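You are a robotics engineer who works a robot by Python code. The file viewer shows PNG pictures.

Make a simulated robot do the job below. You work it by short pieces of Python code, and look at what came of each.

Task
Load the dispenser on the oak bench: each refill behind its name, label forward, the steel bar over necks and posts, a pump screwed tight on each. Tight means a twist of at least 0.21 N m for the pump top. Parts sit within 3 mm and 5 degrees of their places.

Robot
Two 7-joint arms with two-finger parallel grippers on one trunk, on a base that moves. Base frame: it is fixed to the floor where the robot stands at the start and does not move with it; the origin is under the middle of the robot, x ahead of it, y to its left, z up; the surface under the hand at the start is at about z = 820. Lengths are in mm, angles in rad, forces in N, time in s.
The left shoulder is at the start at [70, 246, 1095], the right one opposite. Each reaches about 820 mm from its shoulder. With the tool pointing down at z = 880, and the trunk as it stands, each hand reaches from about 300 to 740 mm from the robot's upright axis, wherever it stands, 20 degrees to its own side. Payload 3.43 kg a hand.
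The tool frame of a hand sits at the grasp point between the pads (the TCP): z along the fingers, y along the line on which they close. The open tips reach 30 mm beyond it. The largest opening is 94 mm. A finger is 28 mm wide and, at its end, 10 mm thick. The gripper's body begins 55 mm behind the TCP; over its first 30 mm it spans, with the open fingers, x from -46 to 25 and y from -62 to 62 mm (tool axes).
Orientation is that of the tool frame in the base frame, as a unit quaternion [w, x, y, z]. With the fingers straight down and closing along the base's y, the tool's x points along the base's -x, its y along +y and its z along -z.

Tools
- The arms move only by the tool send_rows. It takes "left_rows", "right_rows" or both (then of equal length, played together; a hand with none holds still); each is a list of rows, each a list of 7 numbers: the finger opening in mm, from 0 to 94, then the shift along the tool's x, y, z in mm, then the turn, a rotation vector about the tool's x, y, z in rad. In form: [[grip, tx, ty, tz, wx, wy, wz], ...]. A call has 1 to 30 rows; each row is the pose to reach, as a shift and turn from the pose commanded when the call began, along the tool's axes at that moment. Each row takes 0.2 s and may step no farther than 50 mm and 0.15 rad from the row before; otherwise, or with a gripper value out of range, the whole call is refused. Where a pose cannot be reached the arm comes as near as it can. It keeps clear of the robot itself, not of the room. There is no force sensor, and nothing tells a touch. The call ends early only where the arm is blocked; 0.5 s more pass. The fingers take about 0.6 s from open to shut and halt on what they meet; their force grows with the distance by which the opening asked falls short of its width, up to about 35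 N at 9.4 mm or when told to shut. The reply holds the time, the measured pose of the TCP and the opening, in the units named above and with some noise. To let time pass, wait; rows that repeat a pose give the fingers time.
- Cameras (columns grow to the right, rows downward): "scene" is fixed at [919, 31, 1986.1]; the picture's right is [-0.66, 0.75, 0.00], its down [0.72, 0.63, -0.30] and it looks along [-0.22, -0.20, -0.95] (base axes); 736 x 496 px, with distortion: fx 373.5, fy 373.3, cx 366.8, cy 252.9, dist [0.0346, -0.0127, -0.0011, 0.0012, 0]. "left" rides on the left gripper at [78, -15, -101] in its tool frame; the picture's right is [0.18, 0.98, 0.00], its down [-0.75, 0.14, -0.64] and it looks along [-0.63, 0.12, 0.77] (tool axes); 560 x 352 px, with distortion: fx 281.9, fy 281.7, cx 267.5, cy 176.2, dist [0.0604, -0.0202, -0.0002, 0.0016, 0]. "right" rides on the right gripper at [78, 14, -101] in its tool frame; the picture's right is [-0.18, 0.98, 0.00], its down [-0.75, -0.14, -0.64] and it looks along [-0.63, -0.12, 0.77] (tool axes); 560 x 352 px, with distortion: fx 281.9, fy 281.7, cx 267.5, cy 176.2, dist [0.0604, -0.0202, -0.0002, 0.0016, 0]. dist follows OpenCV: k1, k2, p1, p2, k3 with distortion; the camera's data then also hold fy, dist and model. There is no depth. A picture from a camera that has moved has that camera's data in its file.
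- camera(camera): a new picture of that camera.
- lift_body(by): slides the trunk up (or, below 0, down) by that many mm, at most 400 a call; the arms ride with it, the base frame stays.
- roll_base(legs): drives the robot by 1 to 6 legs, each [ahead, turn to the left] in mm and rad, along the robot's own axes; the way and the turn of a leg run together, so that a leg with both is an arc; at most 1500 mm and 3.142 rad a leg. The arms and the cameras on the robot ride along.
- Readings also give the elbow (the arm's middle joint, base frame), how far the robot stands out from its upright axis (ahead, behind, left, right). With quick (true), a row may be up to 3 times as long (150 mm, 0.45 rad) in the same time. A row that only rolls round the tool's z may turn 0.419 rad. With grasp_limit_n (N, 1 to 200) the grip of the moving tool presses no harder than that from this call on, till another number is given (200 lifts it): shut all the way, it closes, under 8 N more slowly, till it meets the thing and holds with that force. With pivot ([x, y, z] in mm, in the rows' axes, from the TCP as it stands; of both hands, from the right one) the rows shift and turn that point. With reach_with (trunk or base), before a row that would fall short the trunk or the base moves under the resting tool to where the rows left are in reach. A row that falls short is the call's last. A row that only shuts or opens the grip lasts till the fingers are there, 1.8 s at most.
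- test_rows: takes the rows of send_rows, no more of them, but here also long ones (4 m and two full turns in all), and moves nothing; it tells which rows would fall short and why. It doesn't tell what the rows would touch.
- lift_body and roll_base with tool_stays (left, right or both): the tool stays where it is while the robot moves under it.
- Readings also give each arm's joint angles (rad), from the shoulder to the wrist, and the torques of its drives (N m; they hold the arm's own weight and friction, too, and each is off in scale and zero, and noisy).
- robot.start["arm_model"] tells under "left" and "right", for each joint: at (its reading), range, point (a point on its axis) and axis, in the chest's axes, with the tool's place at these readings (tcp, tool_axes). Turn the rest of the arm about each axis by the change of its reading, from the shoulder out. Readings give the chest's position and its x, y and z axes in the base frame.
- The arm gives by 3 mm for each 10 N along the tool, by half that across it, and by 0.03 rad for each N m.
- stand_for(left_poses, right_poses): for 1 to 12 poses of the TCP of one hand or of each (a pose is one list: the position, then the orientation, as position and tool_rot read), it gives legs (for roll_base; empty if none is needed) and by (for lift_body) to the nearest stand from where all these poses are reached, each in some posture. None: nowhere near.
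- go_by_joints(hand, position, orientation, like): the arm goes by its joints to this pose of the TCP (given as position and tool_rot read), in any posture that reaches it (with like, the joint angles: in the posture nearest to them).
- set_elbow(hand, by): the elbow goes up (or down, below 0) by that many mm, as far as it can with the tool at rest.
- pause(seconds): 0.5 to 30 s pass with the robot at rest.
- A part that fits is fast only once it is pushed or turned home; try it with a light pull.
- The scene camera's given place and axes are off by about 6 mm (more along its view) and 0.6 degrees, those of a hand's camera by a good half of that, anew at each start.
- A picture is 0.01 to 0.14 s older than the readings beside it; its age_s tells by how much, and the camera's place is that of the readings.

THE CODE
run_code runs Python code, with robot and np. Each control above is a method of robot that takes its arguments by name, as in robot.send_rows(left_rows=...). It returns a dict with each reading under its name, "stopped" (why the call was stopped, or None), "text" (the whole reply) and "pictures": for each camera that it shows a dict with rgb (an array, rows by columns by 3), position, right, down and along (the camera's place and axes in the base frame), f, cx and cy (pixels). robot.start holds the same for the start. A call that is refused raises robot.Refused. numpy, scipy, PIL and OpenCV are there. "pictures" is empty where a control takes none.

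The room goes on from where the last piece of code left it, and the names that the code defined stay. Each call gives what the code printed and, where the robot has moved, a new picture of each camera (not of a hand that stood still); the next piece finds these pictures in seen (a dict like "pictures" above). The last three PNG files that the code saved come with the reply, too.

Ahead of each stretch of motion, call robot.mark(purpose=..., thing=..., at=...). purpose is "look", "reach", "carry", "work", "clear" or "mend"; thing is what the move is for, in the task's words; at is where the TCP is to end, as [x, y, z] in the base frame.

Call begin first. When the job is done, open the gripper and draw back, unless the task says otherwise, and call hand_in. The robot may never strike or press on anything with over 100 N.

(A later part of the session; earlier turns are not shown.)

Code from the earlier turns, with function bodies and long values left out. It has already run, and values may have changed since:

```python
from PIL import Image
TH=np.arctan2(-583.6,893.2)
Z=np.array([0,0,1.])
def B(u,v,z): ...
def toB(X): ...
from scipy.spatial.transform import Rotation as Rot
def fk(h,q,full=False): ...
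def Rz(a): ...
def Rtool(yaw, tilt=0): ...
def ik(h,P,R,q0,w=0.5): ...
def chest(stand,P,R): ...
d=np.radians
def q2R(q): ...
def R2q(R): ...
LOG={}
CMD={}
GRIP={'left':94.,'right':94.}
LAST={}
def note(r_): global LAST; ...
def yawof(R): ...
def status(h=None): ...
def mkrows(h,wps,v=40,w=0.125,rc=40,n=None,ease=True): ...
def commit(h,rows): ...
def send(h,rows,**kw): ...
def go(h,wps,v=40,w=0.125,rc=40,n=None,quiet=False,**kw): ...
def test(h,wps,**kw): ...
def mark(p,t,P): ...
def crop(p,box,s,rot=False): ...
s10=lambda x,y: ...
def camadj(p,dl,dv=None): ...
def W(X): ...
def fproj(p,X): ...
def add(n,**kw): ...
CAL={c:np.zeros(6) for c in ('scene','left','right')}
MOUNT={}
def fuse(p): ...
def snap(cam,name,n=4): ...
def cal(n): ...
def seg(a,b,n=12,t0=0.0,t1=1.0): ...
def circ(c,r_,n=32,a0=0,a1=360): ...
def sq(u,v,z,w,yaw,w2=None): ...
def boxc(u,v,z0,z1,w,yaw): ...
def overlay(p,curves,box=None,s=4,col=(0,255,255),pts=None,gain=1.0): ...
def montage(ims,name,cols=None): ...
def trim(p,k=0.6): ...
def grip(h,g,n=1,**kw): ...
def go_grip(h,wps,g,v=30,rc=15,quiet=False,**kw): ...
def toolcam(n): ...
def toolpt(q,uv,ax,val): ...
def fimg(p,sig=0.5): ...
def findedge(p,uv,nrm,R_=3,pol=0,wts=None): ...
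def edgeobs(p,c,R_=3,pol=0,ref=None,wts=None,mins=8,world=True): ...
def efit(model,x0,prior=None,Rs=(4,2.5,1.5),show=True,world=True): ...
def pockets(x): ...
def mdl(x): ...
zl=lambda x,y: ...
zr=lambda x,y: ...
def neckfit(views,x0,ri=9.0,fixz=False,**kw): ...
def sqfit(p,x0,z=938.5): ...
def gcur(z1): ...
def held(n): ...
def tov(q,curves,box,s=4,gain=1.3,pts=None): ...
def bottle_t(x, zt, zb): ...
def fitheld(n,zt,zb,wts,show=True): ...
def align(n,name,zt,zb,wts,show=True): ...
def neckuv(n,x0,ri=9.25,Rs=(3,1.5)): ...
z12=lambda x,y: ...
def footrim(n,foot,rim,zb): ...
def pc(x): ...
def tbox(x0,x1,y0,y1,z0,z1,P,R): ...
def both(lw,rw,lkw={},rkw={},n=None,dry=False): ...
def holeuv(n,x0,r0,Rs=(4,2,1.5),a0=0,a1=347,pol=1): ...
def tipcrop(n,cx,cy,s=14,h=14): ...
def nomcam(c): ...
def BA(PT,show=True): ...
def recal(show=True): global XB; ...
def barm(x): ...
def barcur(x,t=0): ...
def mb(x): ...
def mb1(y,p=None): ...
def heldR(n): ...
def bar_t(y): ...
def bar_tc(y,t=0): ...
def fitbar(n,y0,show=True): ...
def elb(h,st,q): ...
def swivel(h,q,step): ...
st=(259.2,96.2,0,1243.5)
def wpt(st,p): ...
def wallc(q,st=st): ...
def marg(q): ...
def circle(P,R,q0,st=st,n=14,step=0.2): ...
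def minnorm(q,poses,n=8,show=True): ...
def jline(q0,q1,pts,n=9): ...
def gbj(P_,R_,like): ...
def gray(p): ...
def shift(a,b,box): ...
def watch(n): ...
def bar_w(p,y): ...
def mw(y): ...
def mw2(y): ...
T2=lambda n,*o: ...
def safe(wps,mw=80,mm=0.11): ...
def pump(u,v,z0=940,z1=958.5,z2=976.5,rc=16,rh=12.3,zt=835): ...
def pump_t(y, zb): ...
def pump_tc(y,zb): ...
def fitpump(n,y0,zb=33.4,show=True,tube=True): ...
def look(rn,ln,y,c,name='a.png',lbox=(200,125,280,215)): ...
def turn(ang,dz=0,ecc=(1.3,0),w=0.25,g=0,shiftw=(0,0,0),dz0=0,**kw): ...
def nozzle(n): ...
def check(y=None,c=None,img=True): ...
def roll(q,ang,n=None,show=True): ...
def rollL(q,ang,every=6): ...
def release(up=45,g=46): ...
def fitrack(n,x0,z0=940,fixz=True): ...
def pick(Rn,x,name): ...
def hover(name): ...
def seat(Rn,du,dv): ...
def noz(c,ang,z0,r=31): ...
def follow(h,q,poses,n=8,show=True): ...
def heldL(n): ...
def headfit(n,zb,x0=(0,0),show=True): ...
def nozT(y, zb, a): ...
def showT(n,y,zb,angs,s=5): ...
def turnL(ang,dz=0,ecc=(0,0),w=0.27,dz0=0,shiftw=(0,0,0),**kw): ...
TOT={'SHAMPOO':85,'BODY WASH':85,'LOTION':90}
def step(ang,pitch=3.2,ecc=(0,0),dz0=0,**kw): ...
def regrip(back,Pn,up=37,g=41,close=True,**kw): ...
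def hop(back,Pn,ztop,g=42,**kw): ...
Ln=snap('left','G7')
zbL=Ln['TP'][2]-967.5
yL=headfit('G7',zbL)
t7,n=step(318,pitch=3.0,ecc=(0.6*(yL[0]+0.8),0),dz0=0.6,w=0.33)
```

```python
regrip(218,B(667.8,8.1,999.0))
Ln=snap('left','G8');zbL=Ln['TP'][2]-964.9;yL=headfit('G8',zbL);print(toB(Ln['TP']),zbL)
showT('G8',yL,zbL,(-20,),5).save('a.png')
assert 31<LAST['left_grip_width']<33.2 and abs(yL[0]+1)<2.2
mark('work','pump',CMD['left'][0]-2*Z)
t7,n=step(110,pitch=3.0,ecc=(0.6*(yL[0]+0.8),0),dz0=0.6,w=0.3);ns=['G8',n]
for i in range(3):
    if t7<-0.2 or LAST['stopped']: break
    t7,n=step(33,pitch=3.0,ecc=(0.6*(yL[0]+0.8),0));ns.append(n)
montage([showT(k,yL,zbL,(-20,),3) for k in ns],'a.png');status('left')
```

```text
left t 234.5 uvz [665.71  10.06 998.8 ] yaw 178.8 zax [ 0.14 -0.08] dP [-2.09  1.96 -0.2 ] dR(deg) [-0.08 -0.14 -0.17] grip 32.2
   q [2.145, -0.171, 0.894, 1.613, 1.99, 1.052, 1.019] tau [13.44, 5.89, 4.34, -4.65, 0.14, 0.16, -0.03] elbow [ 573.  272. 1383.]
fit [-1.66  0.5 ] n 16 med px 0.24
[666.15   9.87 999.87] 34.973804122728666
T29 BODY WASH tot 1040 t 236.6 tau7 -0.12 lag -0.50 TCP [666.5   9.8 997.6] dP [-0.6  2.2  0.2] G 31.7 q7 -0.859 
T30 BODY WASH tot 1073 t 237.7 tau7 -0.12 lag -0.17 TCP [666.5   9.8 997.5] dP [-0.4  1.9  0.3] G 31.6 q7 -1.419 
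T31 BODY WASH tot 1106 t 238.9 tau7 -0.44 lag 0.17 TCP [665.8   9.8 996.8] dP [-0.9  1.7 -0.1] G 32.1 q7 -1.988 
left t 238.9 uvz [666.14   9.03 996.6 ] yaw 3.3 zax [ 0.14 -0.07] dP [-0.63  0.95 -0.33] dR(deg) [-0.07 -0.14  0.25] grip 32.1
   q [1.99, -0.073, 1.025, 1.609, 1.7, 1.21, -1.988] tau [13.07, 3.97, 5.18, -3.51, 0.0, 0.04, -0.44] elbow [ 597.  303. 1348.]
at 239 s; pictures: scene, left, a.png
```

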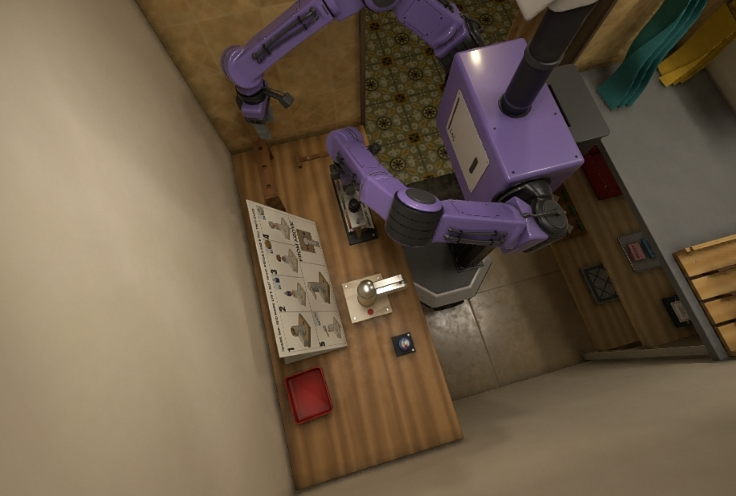

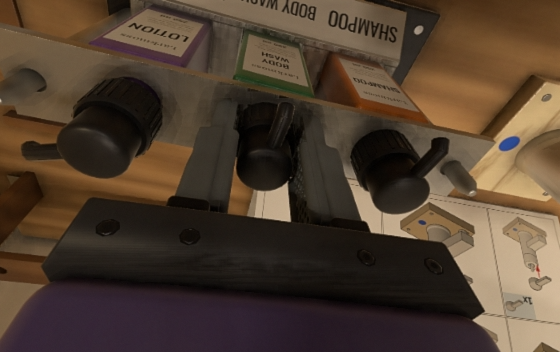

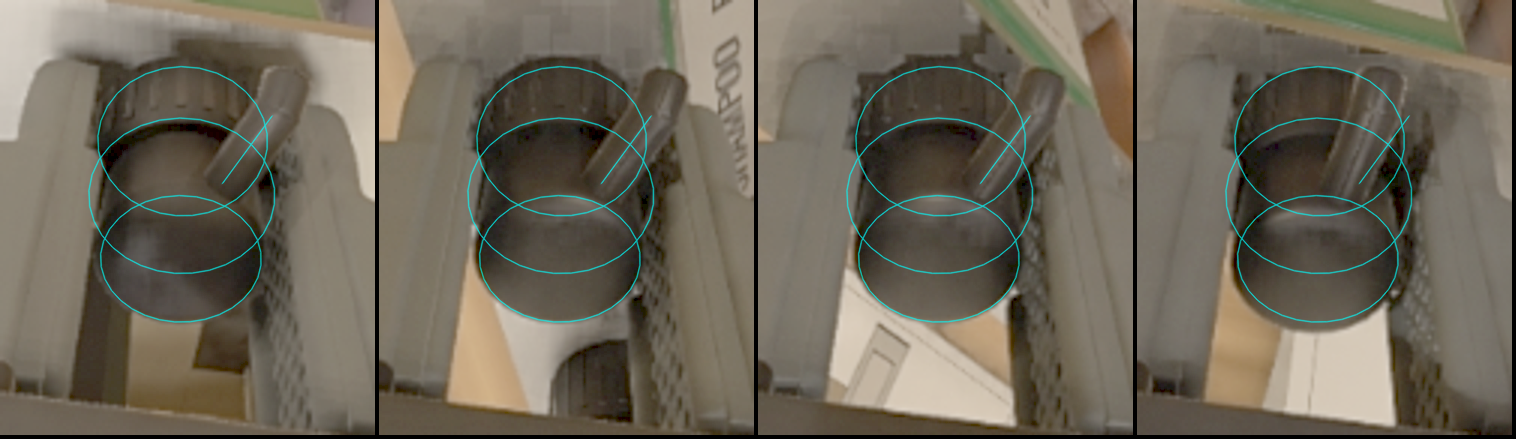

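```python
x,p=fitrack('T31',[668.0,-61.0],z0=971.9);x2,p2=fitrack('G6',[668.0,-61.0],z0=971.9)
montage([overlay(p,pump(x[0],x[1],971.9,990.4,1008.4,zt=972)+[noz(x,286,971.9)],(10,60,180,190),5,gain=2),overlay(p2,pump(x2[0],x2[1],971.9,990.4,1008.4,zt=972)+[noz(x2,286,971.9)],(350,80,520,200),5,gain=2)],'a.png')
ql=np.array(LAST['left_joint angles']);P0,R0=CMD['left']
Pup=P0.copy();Pup[2]=1047
q1=follow('left',ql,[(Pup,R0)])
PL=B(668.3,-62.0,1047);RL=Rtool(d(279))
qL,e=ik('left',*chest(st,PL,RL),np.array([1.68,-0.15,1.42,1.35,1.18,1.72,2.7]),0.5);print(qL,e)
for s in np.linspace(0,1,9):
    qq=q1+(qL-q1)*s;p_,r_=fk('left',qq);Rw=Rz(TH)@r_;Pw=B(st[0],st[1],st[3])+Rz(TH)@p_
    print(np.round(toB(Pw)),'yaw %.0f'%np.degrees(yawof(Rw)),'tilt',np.round(np.degrees(toB(Rw[:,2])[:2]),1))
qb=follow('left',qL,[(B(668.3,-62,1005.5),RL)])
qq=qb
for a in (318,-209,209,-318,278,-220,211):
    qq=rollL(qq,a,every=100) if a>0 else None or qq
    if a<0:
        p0,r0=fk('left',qq)
        for s in np.linspace(0,1,31)[1:]: qq,e=ik('left',p0,r0@Rz(d(a*s)),qq,1.0)
        print(a,qq)
print('by rows instead:')
poses=[(B(667,8-70*s,1047),Rtool(d(3+37*s))) for s in (0.5,1)]+[(PL,Rtool(d(y))) for y in (100,160,220,279)]
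follow('left',q1,poses,n=6)
```

```text
fit [670.5  -60.51] n 18 med px 0.15
fit [666.91 -61.42] n 18 med px 0.09
end [ 2.08 -0.04  1.09  1.62  1.75  1.31 -2.06] [ 588.  306. 1371.] least margin 0.33 err 0.0
[ 1.7  -0.16  1.43  1.33  1.19  1.74  2.67] 9.652320422409798e-05
[ 667.    8. 1047.] yaw 3 tilt [ 0. -0.]
[ 666.   -3. 1046.] yaw 36 tilt [0.2 0.2]
[ 666.  -13. 1046.] yaw 70 tilt [0.5 0.4]
[ 665.  -23. 1046.] yaw 104 tilt [0.7 0.4]
[ 665.  -32. 1047.] yaw 138 tilt [0.8 0.4]
[ 666.  -41. 1047.] yaw 173 tilt [0.8 0.3]
[ 666.  -49. 1047.] yaw -152 tilt [0.7 0.2]
[ 667.  -56. 1047.] yaw -117 tilt [0.4 0.1]
[ 668.  -62. 1047.] yaw -81 tilt [ 0. -0.]
end [ 1.62 -0.17  1.38  1.32  1.16  1.67  2.7 ] [ 609.  264. 1251.] least margin 0.23 err 0.0
 318 [ 1.8  -0.22  1.21  1.32  1.48  1.47 -2.8 ] [ 601.  251. 1295.] err 0.0
-209 [ 1.7  -0.19  1.3   1.32  1.31  1.57  0.83]
 209 [ 1.8  -0.22  1.21  1.32  1.48  1.47 -2.8 ] [ 601.  252. 1295.] err 0.0
-318 [ 1.59 -0.17  1.41  1.32  1.11  1.7   2.69]
 278 [ 1.78 -0.22  1.23  1.32  1.45  1.49 -2.1 ] [ 602.  253. 1291.] err 0.0
-220 [ 1.64 -0.18  1.36  1.32  1.2   1.64  1.7 ]
 211 [ 1.77 -0.21  1.23  1.32  1.44  1.5  -1.95] [ 602.  254. 1289.] err 0.0
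by rows instead:
end [ 2.18 -0.35  0.96  1.33  2.1   1.25  2.63] [ 555.  220. 1380.] least margin 0.05 err 0.0
at 239 s; pictures: a.png
```

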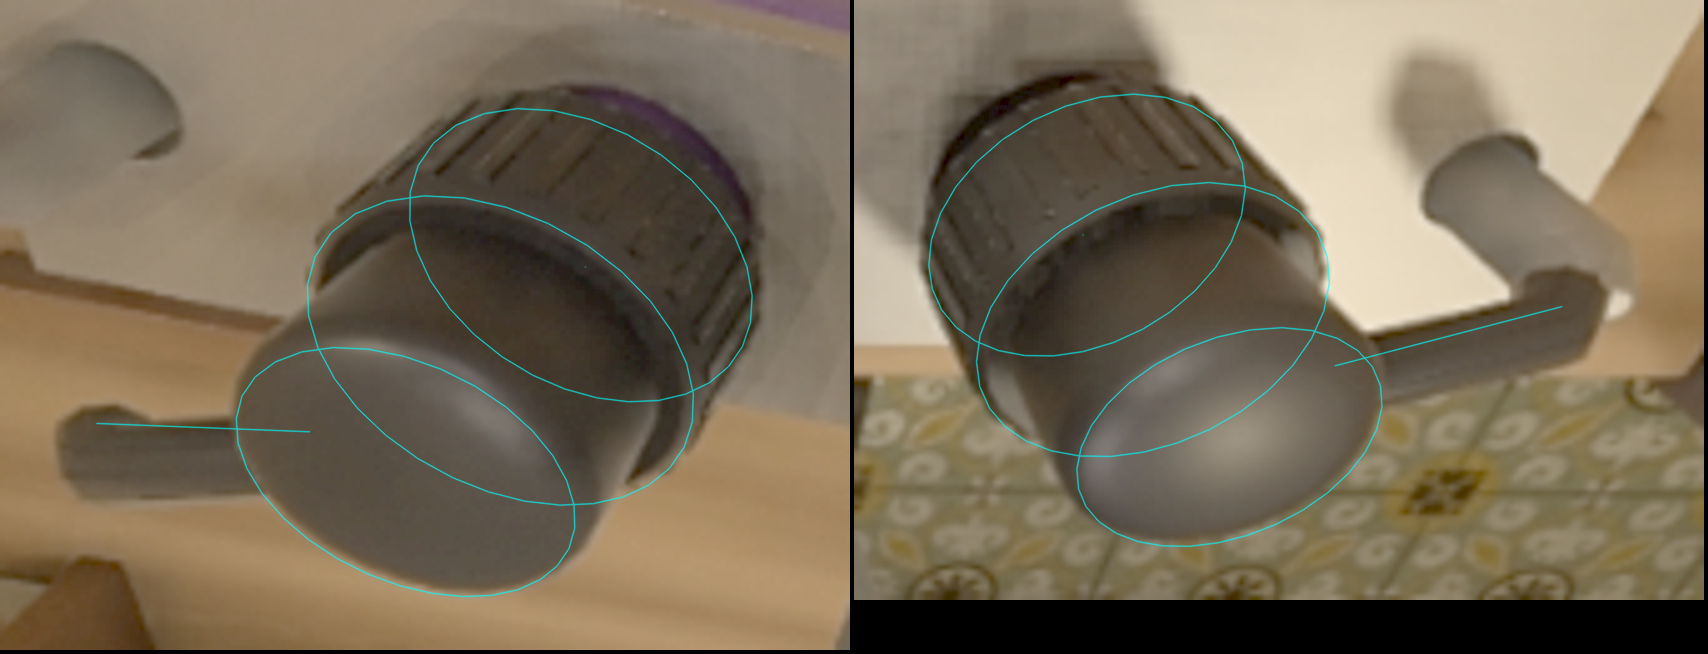

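```python
P0,R0=CMD['left'];h=1047-P0[2]
mark('clear','pump',P0+h*Z)
send('left',[[42,0,0,0,0,0,0]]+[[42,0,0,-h*s,0,0,0] for s in (0.28,0.7,0.93,1)])
CUR='LOTION';PL=B(669.0,-61.0,1047);Pg=B(669.3,-61.4,1005.8)
mark('reach','pump',Pg)
note(robot.go_by_joints(hand='left',position=[float(x) for x in PL],orientation=[float(x) for x in R2q(RL)],like=[float(x) for x in qL]))
CMD['left']=(np.array(PL),RL);status('left')
assert not LAST['stopped']
Ln=snap('left','G9');print(toB(Ln['TP']));x,p=fitrack('G9',[668.6,-60.5],z0=971.9)
overlay(p,pump(x[0],x[1],971.9,990.4,1008.4,zt=971)+[noz(x,286,971.9)],(190,30,340,200),5,gain=1.8).save('a.png')
```

```text
left t 245.4 uvz [ 668.88  -60.61 1046.2 ] yaw -80.9 zax [ 0.1  -0.05] dP [-0.12  0.39 -0.8 ] dR(deg) [-0.05 -0.1   0.08] grip 42.3
   q [1.686, -0.161, 1.438, 1.337, 1.18, 1.745, 2.67] tau [14.24, 2.24, 7.44, -2.08, 0.1, 0.13, -0.04] elbow [ 608.  267. 1270.]
[ 668.64  -60.17 1046.7 ]
fit [668.57 -60.27] n 17 med px 0.10
at 245 s; pictures: scene, left, a.png
```

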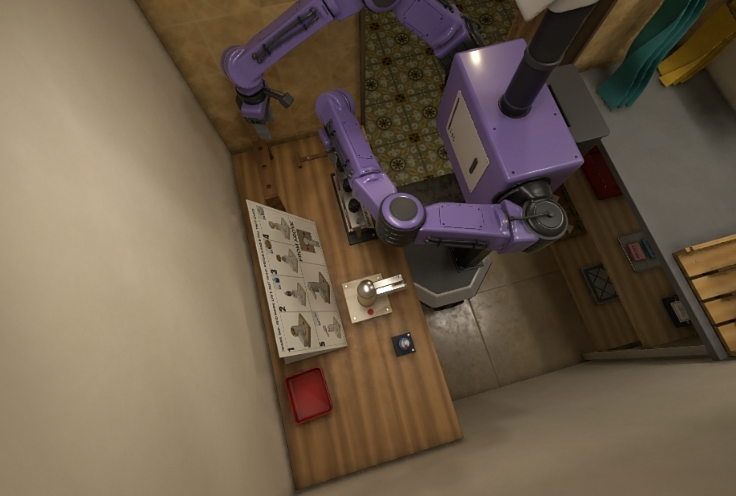

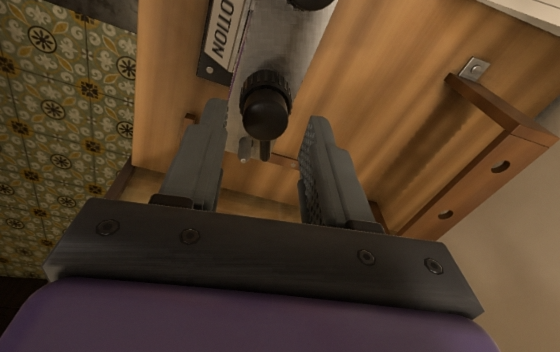

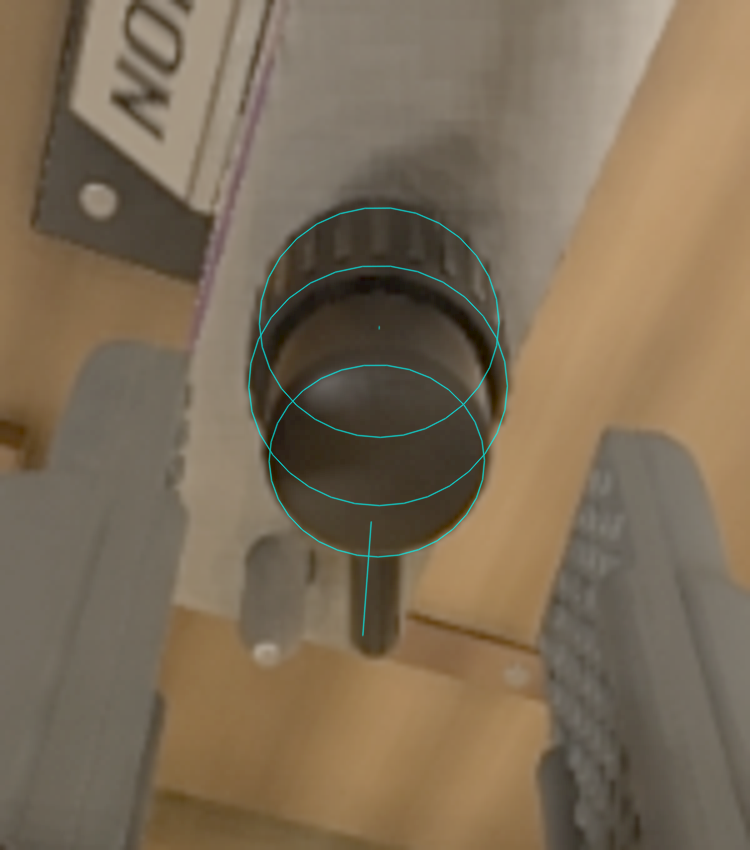

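```python
Pg=B(669.0,-61.0,1005.8)
mark('reach','pump',Pg)
go_grip('left',[(Pg+20*Z,Rtool(d(283)),42),(Pg,None,42)],0,v=18,rc=8,grasp_limit_n=16)
Ln=snap('left','G10');zbL=Ln['TP'][2]-971.9;yL=headfit('G10',zbL);print(toB(Ln['TP']),zbL)
showT('G10',yL,zbL,(186,),5).save('a.png')
assert 31<LAST['left_grip_width']<33.2 and abs(yL[0]+1)<2.2
mark('work','pump',CMD['left'][0]-3.3*Z)
t7,n=step(318,pitch=3.0,ecc=(0.6*(yL[0]+0.8),0),dz0=0.7,w=0.33)
montage([showT(k,yL,zbL,(186,),4) for k in ('G10',n)],'a.png');status('left')
```

```text
left t 247.5 uvz [ 670.24  -60.32 1004.7 ] yaw -77.0 zax [0.15 0.06] dP [ 1.24  0.68 -1.1 ] dR(deg) [ 0.06 -0.15 -0.04] grip 32.3
   q [1.604, -0.171, 1.396, 1.316, 1.136, 1.686, 2.761] tau [14.5, 0.94, 7.64, -2.88, -0.25, -0.19, -0.1] elbow [ 608.  267. 1248.]
fit [-1.15  0.4 ] n 18 med px 0.09
[ 670.44  -60.32 1005.61] 33.70984444484884
T32 LOTION tot 408 t 252.1 tau7 -0.08 lag 0.02 TCP [ 669.   -60.4 1002.8] dP [0.1 0.7 0.3] G 32.2 q7 -2.733 
left t 252.1 uvz [ 668.43  -61.38 1001.9 ] yaw -35.0 zax [-0.11  0.  ] dP [-0.45 -0.3  -0.55] dR(deg) [0.   0.11 0.02] grip 32.2
   q [1.78, -0.22, 1.213, 1.319, 1.461, 1.477, -2.733] tau [14.87, 2.2, 8.1, -4.2, 0.13, -0.21, -0.08] elbow [ 598.  252. 1290.]
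at 252 s; pictures: scene, left, a.png
```

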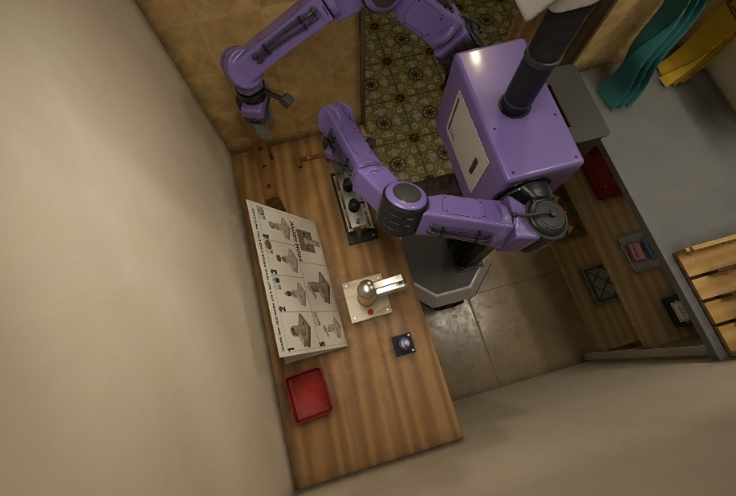

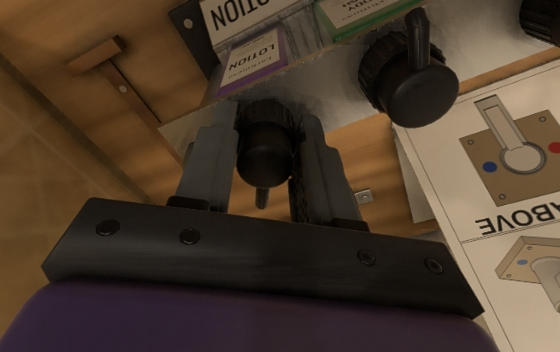

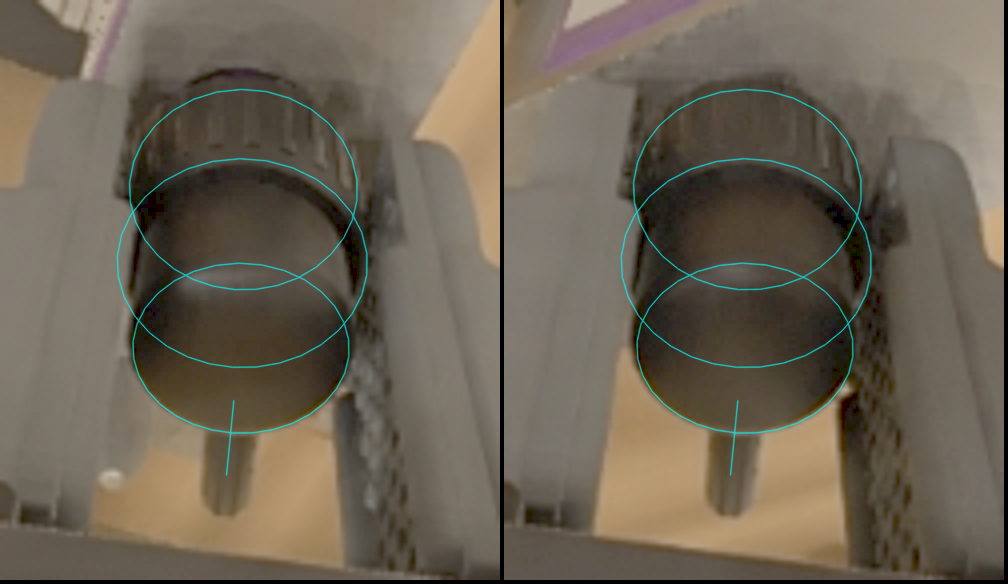

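```python
regrip(209,B(669.7,-61.2,1003.0))
Ln=snap('left','G11');zbL=Ln['TP'][2]-969.2;yL=headfit('G11',zbL);print(toB(Ln['TP']),zbL)
showT('G11',yL,zbL,(-23,),5).save('a.png')
assert 31<LAST['left_grip_width']<33.2 and abs(yL[0]+1)<2.2
mark('work','pump',CMD['left'][0]-2.4*Z)
t7,n=step(209,pitch=3.0,ecc=(0.6*(yL[0]+0.8),0),dz0=0.6,w=0.33)
montage([showT(k,yL,zbL,(-23,),4) for k in ('G11',n)],'a.png');status('left')
```

```text
left t 257.9 uvz [ 669.51  -61.39 1004.  ] yaw 174.3 zax [-0.06 -0.25] dP [-0.19 -0.19  1.  ] dR(deg) [-0.25  0.06  0.26] grip 32.2
   q [1.726, -0.202, 1.271, 1.314, 1.361, 1.541, 0.904] tau [12.85, 0.76, 6.88, -2.96, 0.27, -0.11, -0.11] elbow [ 606.  255. 1276.]
fit [-2.44  0.28] n 17 med px 0.07
[ 669.53  -61.54 1005.08] 35.876922900500176
T33 LOTION tot 617 t 260.7 tau7 -0.13 lag 0.14 TCP [ 667.5  -59.8 1003.3] dP [-0.5  0.7  2.6] G 32.3 q7 -2.73 
left t 260.7 uvz [ 666.93  -61.28 1003.1 ] yaw -34.8 zax [0.   0.11] dP [-0.98 -0.75  2.44] dR(deg) [ 0.11 -0.    0.18] grip 32.3
   q [1.791, -0.225, 1.203, 1.318, 1.477, 1.468, -2.73] tau [13.5, 2.65, 6.15, -4.34, -0.11, -0.22, -0.13] elbow [ 602.  250. 1297.]
at 261 s; pictures: scene, a.png
```

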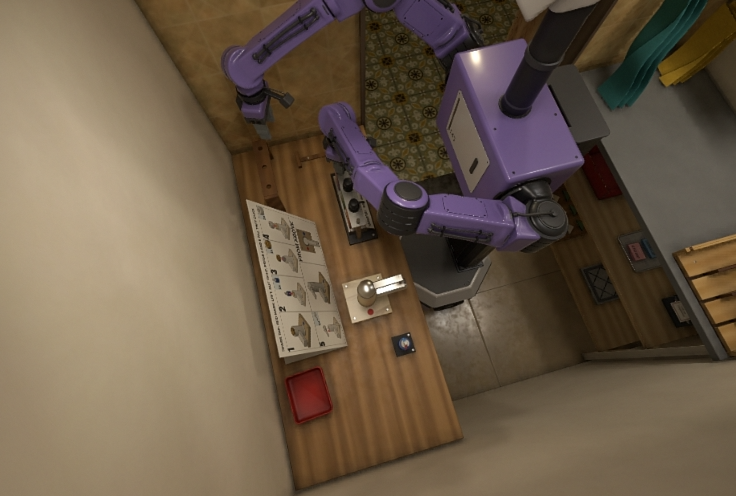

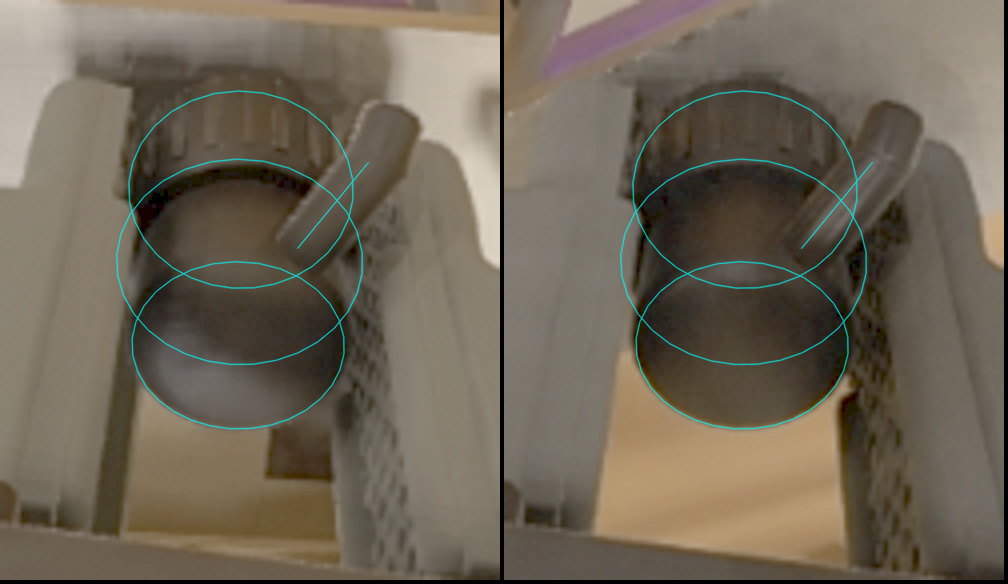

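```python
regrip(318,B(669.3,-61.2,1000.8),up=39)
Ln=snap('left','G12');zbL=Ln['TP'][2]-967.4;yL=headfit('G12',zbL);print(toB(Ln['TP']),zbL)
showT('G12',yL,zbL,(20,),5).save('a.png')
assert 31<LAST['left_grip_width']<33.2 and abs(yL[0]+1)<2.2
mark('work','pump',CMD['left'][0]-2.6*Z)
t7,n=step(278,pitch=3.0,ecc=(0.6*(yL[0]+0.8),0),dz0=0.3,w=0.33)
montage([showT(k,yL,zbL,(20,),4) for k in ('G12',n)],'a.png');status('left')
```

```text
left t 266.4 uvz [ 669.08  -62.75 1000.1 ] yaw -76.8 zax [-0.06  0.15] dP [-0.22 -1.55 -0.7 ] dR(deg) [0.15 0.06 0.21] grip 32.3
   q [1.677, -0.197, 1.302, 1.309, 1.285, 1.576, 2.803] tau [13.98, 1.34, 7.17, -3.05, 0.12, 0.09, -0.08] elbow [ 605.  259. 1266.]
fit [-0.21  0.35] n 18 med px 0.07
[ 668.94  -61.15 1000.56] 33.161216938987764
T34 LOTION tot 895 t 270.2 tau7 -0.06 lag -0.09 TCP [668.4 -59.7 998.2] dP [-1.2  1.1  0.1] G 32.1 q7 -2.032 
left t 270.2 uvz [669.02 -61.   997.9 ] yaw 4.9 zax [0. 0.] dP [-0.56 -0.18 -0.28] dR(deg) [ 0.    0.   -0.08] grip 32.1
   q [1.778, -0.225, 1.196, 1.316, 1.473, 1.452, -2.032] tau [14.93, 3.93, 7.14, -4.27, -0.01, 0.25, -0.06] elbow [ 601.  253. 1291.]
at 270 s; pictures: scene, left, a.png
```

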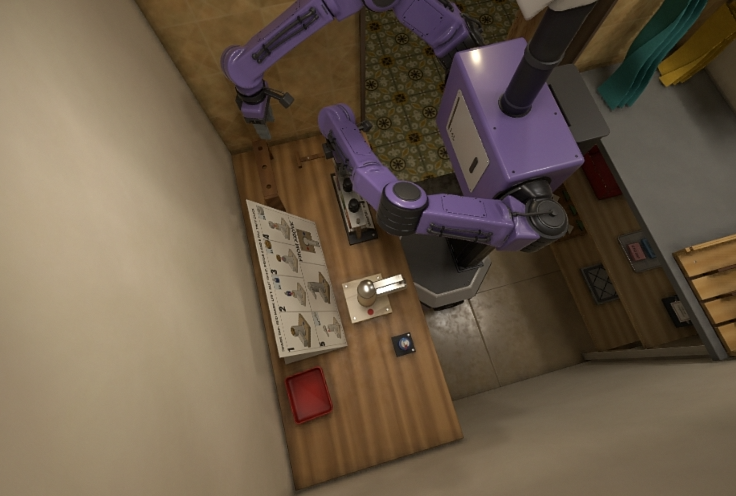

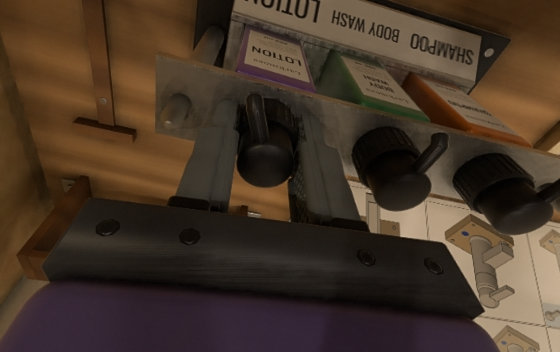

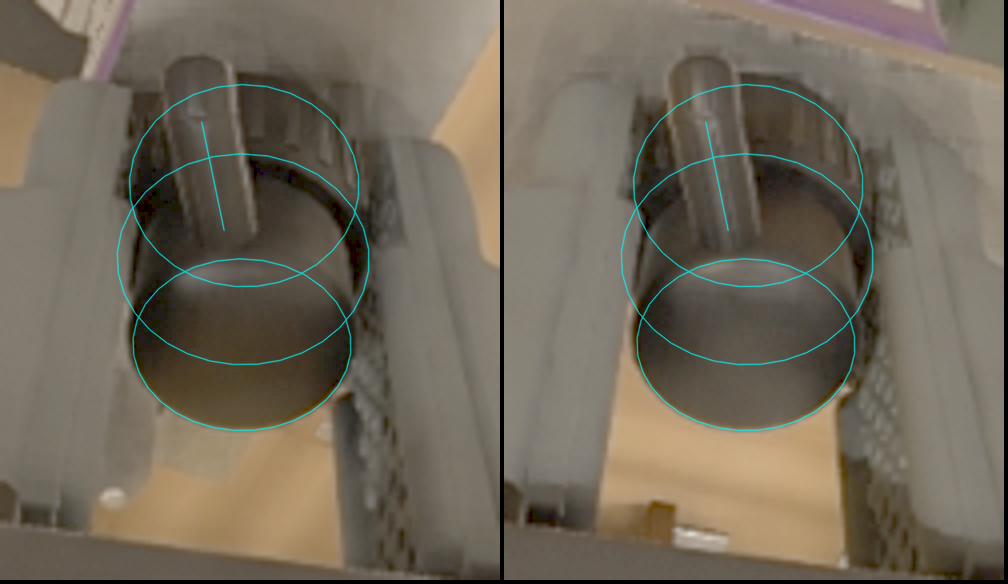

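```python
regrip(220,B(669.3,-61.0,998.6))
Ln=snap('left','G13');zbL=Ln['TP'][2]-965.0;yL=headfit('G13',zbL);print(toB(Ln['TP']),zbL)
showT('G13',yL,zbL,(160,),5).save('a.png')
assert 31<LAST['left_grip_width']<33.2 and abs(yL[0]+1)<2.2
mark('work','pump',CMD['left'][0]-2*Z);ns=['G13']
for i,a in enumerate((50,125,36,25)):
    t7,n=step(a,pitch=3.0,ecc=(0.6*(yL[0]+0.8),0),dz0=0.4 if i==0 else 0,w=0.3);ns.append(n)
    if t7<-0.2 or LAST['stopped']: break
montage([showT(k,yL,zbL,(160,),3) for k in ns],'a.png');status('left')
```

```text
left t 275.2 uvz [668.88 -60.61 998.  ] yaw -135.0 zax [-0.07  0.09] dP [-0.42  0.39 -0.6 ] dR(deg) [ 0.09  0.07 -0.02] grip 32.1
   q [1.738, -0.213, 1.236, 1.312, 1.398, 1.503, 1.803] tau [14.29, 2.99, 6.99, -3.37, 0.04, -0.06, -0.09] elbow [ 603.  255. 1281.]
fit [-2.13  0.16] n 17 med px 0.07
[669.43 -61.02 998.34] 33.338425600382266
T35 LOTION tot 945 t 276.7 tau7 0.0 lag 0.10 TCP [669.3 -62.3 998.3] dP [-0.2 -0.7  0.5] G 32.1 q7 0.932 
T36 LOTION tot 1070 t 279.0 tau7 -0.17 lag -0.02 TCP [668.2 -61.9 997.9] dP [-0.1  0.2  1.1] G 31.9 q7 -1.246 
T37 LOTION tot 1106 t 280.3 tau7 -0.29 lag 0.24 TCP [667.9 -60.8 998.1] dP [-0.1  0.9  1.7] G 32.3 q7 -1.868 
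left t 280.3 uvz [668.79 -61.02 998.5 ] yaw 14.3 zax [-0.05  0.1 ] dP [0.83 0.73 2.06] dR(deg) [0.1  0.05 0.29] grip 32.3
   q [1.791, -0.237, 1.185, 1.311, 1.494, 1.445, -1.868] tau [13.91, 2.62, 7.66, -4.01, -0.09, -0.61, -0.29] elbow [ 600.  249. 1294.]
at 280 s; pictures: scene, left, a.png
```

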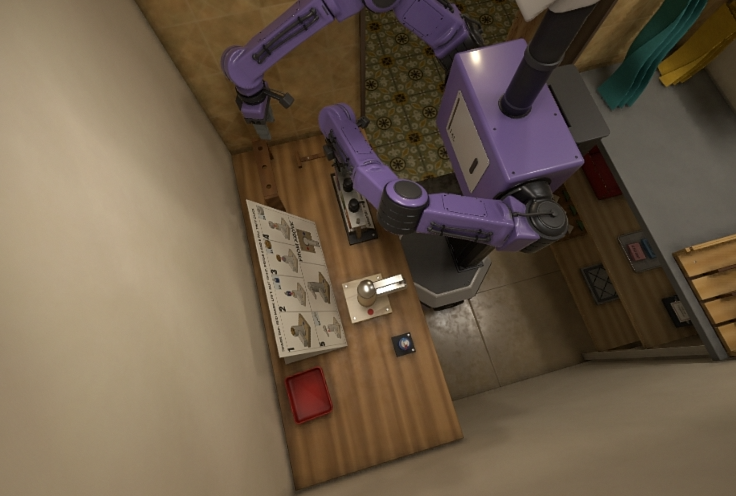

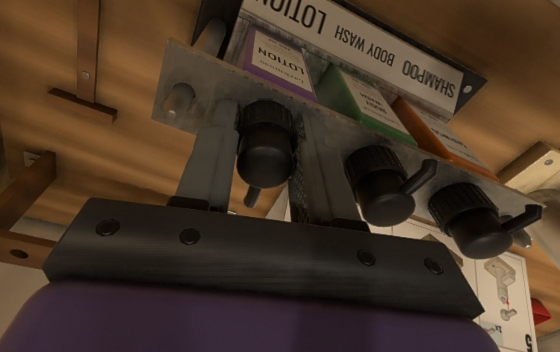

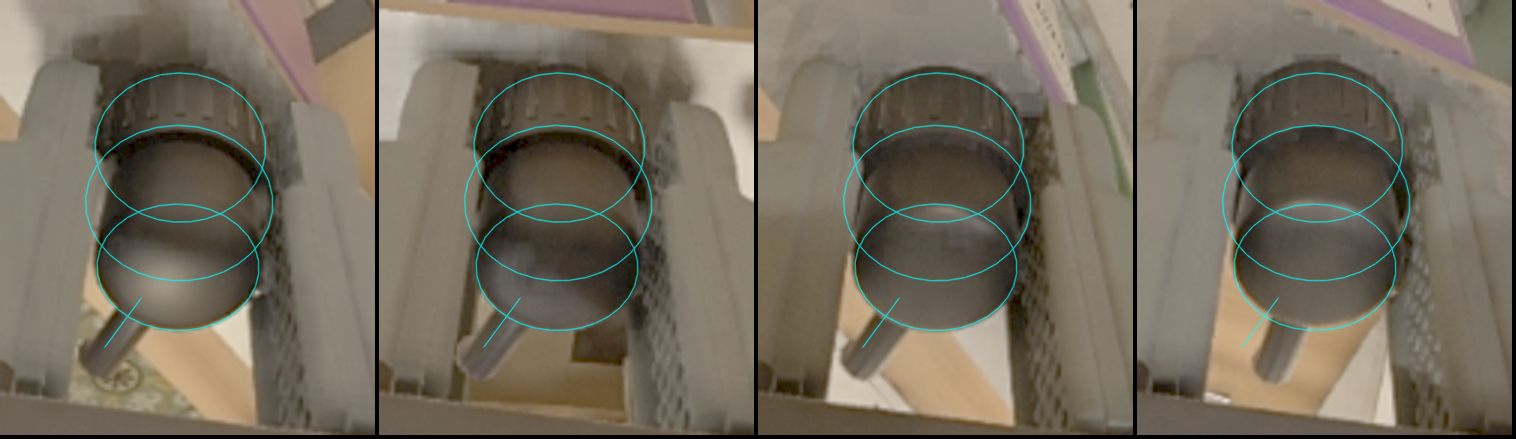

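```python
mark('work','pump',CMD['left'][0]+1.2*Z)
a=d(15)
rows=[[0,0,0,-1.2,0,0,0],[0,0,0,-1.2,0,0,float(a*0.5)],[0,0,0,-1.2,0,0,float(a)]]
send('left',rows,grasp_limit_n=22);TOT[CUR]+=15
p=snap('left','T38');e=Rot.from_matrix(p['TR']@CMD['left'][1].T).as_rotvec();print('lag',np.degrees(e[2]),toB(p['TP']));status('left')
montage([showT(k,yL,zbL,(178,),4) for k in ('T37','T38')],'a.png')
```

```text
lag 0.4679185878817737 [667.42 -60.46 997.76]
left t 281.4 uvz [667.71 -60.65 997.7 ] yaw -0.6 zax [-0.1   0.33] dP [-0.25  1.1   0.06] dR(deg) [0.33 0.1  0.44] grip 31.9
   q [1.808, -0.243, 1.169, 1.312, 1.524, 1.429, -2.124] tau [14.6, 2.49, 7.84, -4.62, 0.01, -0.35, -0.26] elbow [ 599.  245. 1295.]
at 281 s; pictures: scene, left, a.png
```

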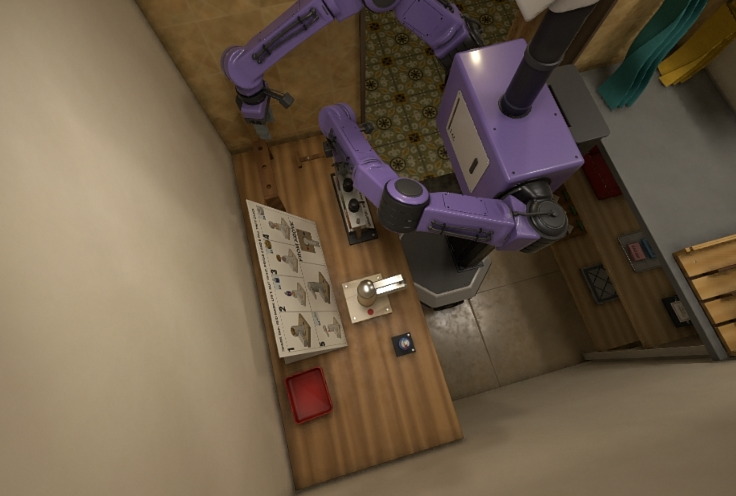

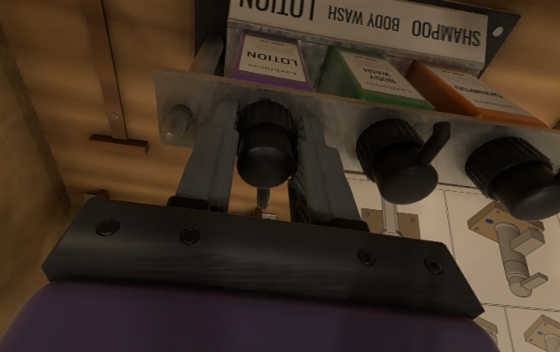

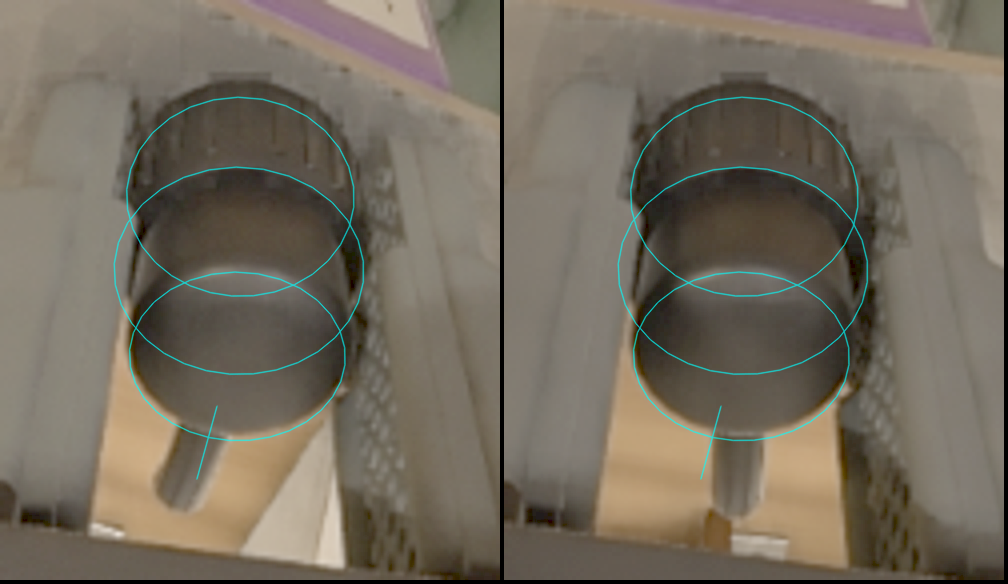

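```python
mark('work','pump',CMD['left'][0])
a=d(7)
rows=[[0,0,0,0,0,0,0],[0,0,0,0,0,0,float(a*0.5)],[0,0,0,0,0,0,float(a)]]
send('left',rows,grasp_limit_n=30);TOT[CUR]+=7
p=snap('left','T39');e=Rot.from_matrix(p['TR']@CMD['left'][1].T).as_rotvec();print('lag',np.degrees(e[2]),toB(p['TP']));status('left')
montage([showT(k,yL,zbL,(189,),4) for k in ('T38','T39')],'a.png')
```

```text
lag 0.7020023505363155 [667.92 -60.16 998.71]
left t 282.9 uvz [668.08 -60.66 997.9 ] yaw -7.3 zax [-0.05  0.22] dP [0.11 1.1  0.26] dR(deg) [0.22 0.05 0.66] grip 31.2
   q [1.808, -0.241, 1.171, 1.314, 1.522, 1.429, -2.243] tau [13.17, 2.17, 5.99, -3.8, 0.03, -0.05, -0.59] elbow [ 597.  248. 1296.]
at 283 s; pictures: scene, left, a.png
```

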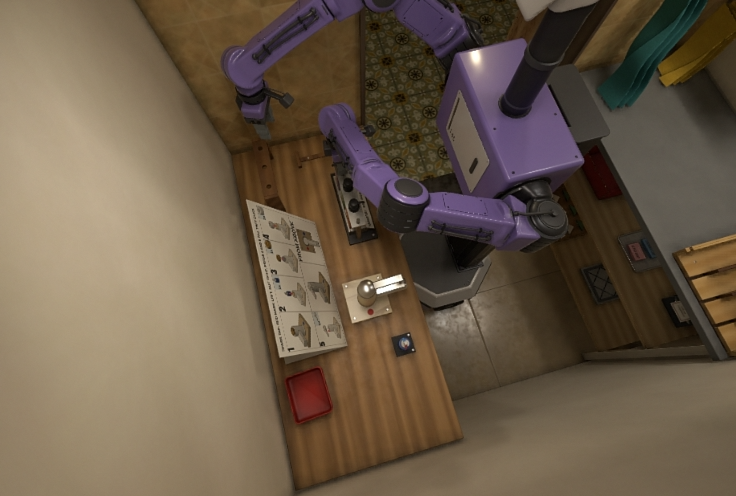

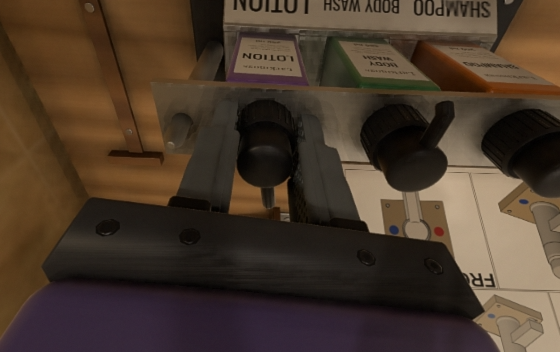

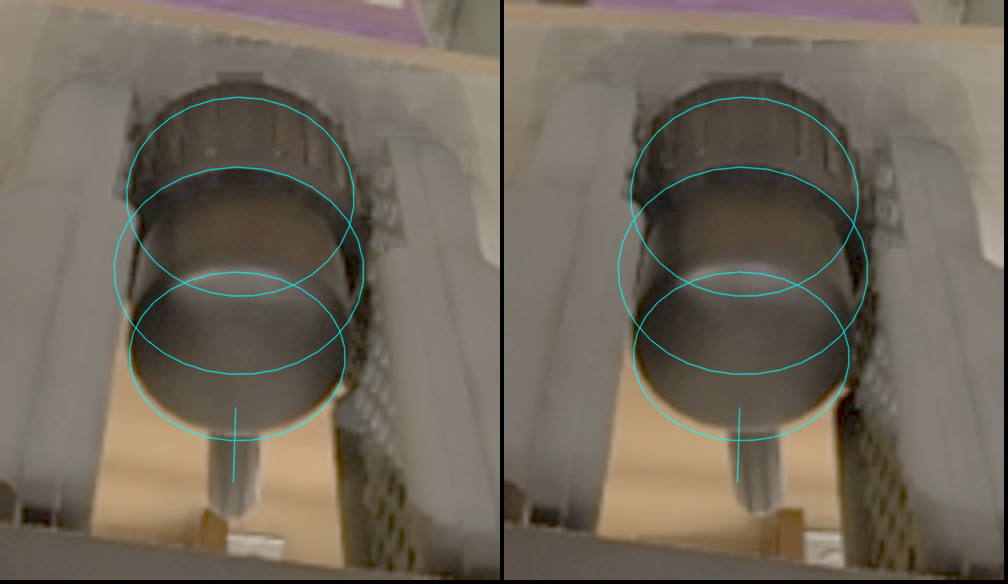

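```python
ql=np.array(LAST['left_joint angles']);P0,R0=CMD['left']
Pup=P0.copy();Pup[2]=1048
for uvz in ((600,20,1085),(590,30,1090),(610,15,1080)):
    follow('left',ql,[(Pup,R0),(B(*uvz),Rtool(d(-7)))])
Pe=B(600,20,1085);Re=Rtool(d(-7))
m,Rmm=MOUNT['left'];pc=dict(camadj(LOG['T39'],CAL['left']));pc['position']=Pe+Re@m;pc['right'],pc['down'],pc['along']=(Re@Rmm).T
print(np.round(fproj(pc,W(np.array([[666,126,985],[668,-108,985],[667,10,1000],[640,10,850],[640,79,900],[640,-61,900]])))))
```

```text
end [ 2.04  0.1   1.3   1.86  1.55  1.49 -2.06] [ 592.  342. 1368.] least margin 0.16 err 0.0
end [ 2.06  0.13  1.31  1.92  1.55  1.49 -2.04] [ 590.  353. 1373.] least margin 0.16 err 0.0
end [ 2.03  0.08  1.29  1.82  1.55  1.48 -2.09] [ 594.  337. 1364.] least margin 0.16 err 0.0
[[384. 162.]
 [112. 150.]
 [251. 167.]
 [257.  70.]
 [322.  91.]
 [187.  82.]]
at 283 s; pictures: none, as the robot has not moved
```

```python
Pe=B(595,25,1088)
mark('clear','pump',Pe)
P0,R0=CMD['left'];Pup=P0.copy();Pup[2]=1062
GRIP['left']=42
rows=[[42,0,0,0,0,0,0]]+mkrows('left',[(P0+44*Z,None,42),(Pup,None,50),(Pe,None,80)],v=26,rc=[1,22])
print(np.round(np.array(rows)[:,:4]))
send('left',rows,grasp_limit_n=200);status()
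F=snap('left','F1');S=snap('scene','F0')
im=np.array(crop(F,(80,20,440,220),5,True));Image.fromarray((255*(im/255.)**(1/1.6)).astype('u1')).save('a.png')
```

```text
[[ 42.   0.   0.   0.]
 [ 42.   0.   0. -13.]
 [ 42.   0.   0. -36.]
 [ 48.   1.   1. -59.]
 [ 56.  16.  14. -69.]
 [ 62.  32.  29. -74.]
 [ 67.  49.  44. -80.]
 [ 73.  66.  59. -85.]
 [ 78.  78.  70. -89.]
 [ 80.  84.  76. -90.]]
left t 286.0 uvz [ 594.7    25.31 1087.7 ] yaw -7.8 zax [ 0.03 -0.11] dP [-0.3   0.31 -0.3 ] dR(deg) [-0.11 -0.02  0.2 ] grip 79.6
   q [2.04, 0.119, 1.314, 1.892, 1.536, 1.492, -2.065] tau [11.93, 3.2, 6.95, -4.38, 0.2, 0.09, -0.1] elbow [ 593.  348. 1370.]
right t 286.0 uvz [ 850.95 -149.5  1129.7 ] yaw -20.0 zax [0. 0.] dP [ 0.95  0.5  -0.3 ] dR(deg) [0.   0.   0.03] grip 46.2
   q [2.436, 0.059, 0.063, 1.342, 0.269, -1.297, 0.766] tau [15.85, -0.34, 0.61, -6.0, -0.13, 0.01, 0.02] elbow [ 538. -169. 1448.]
at 286 s; pictures: scene, left, a.png
```

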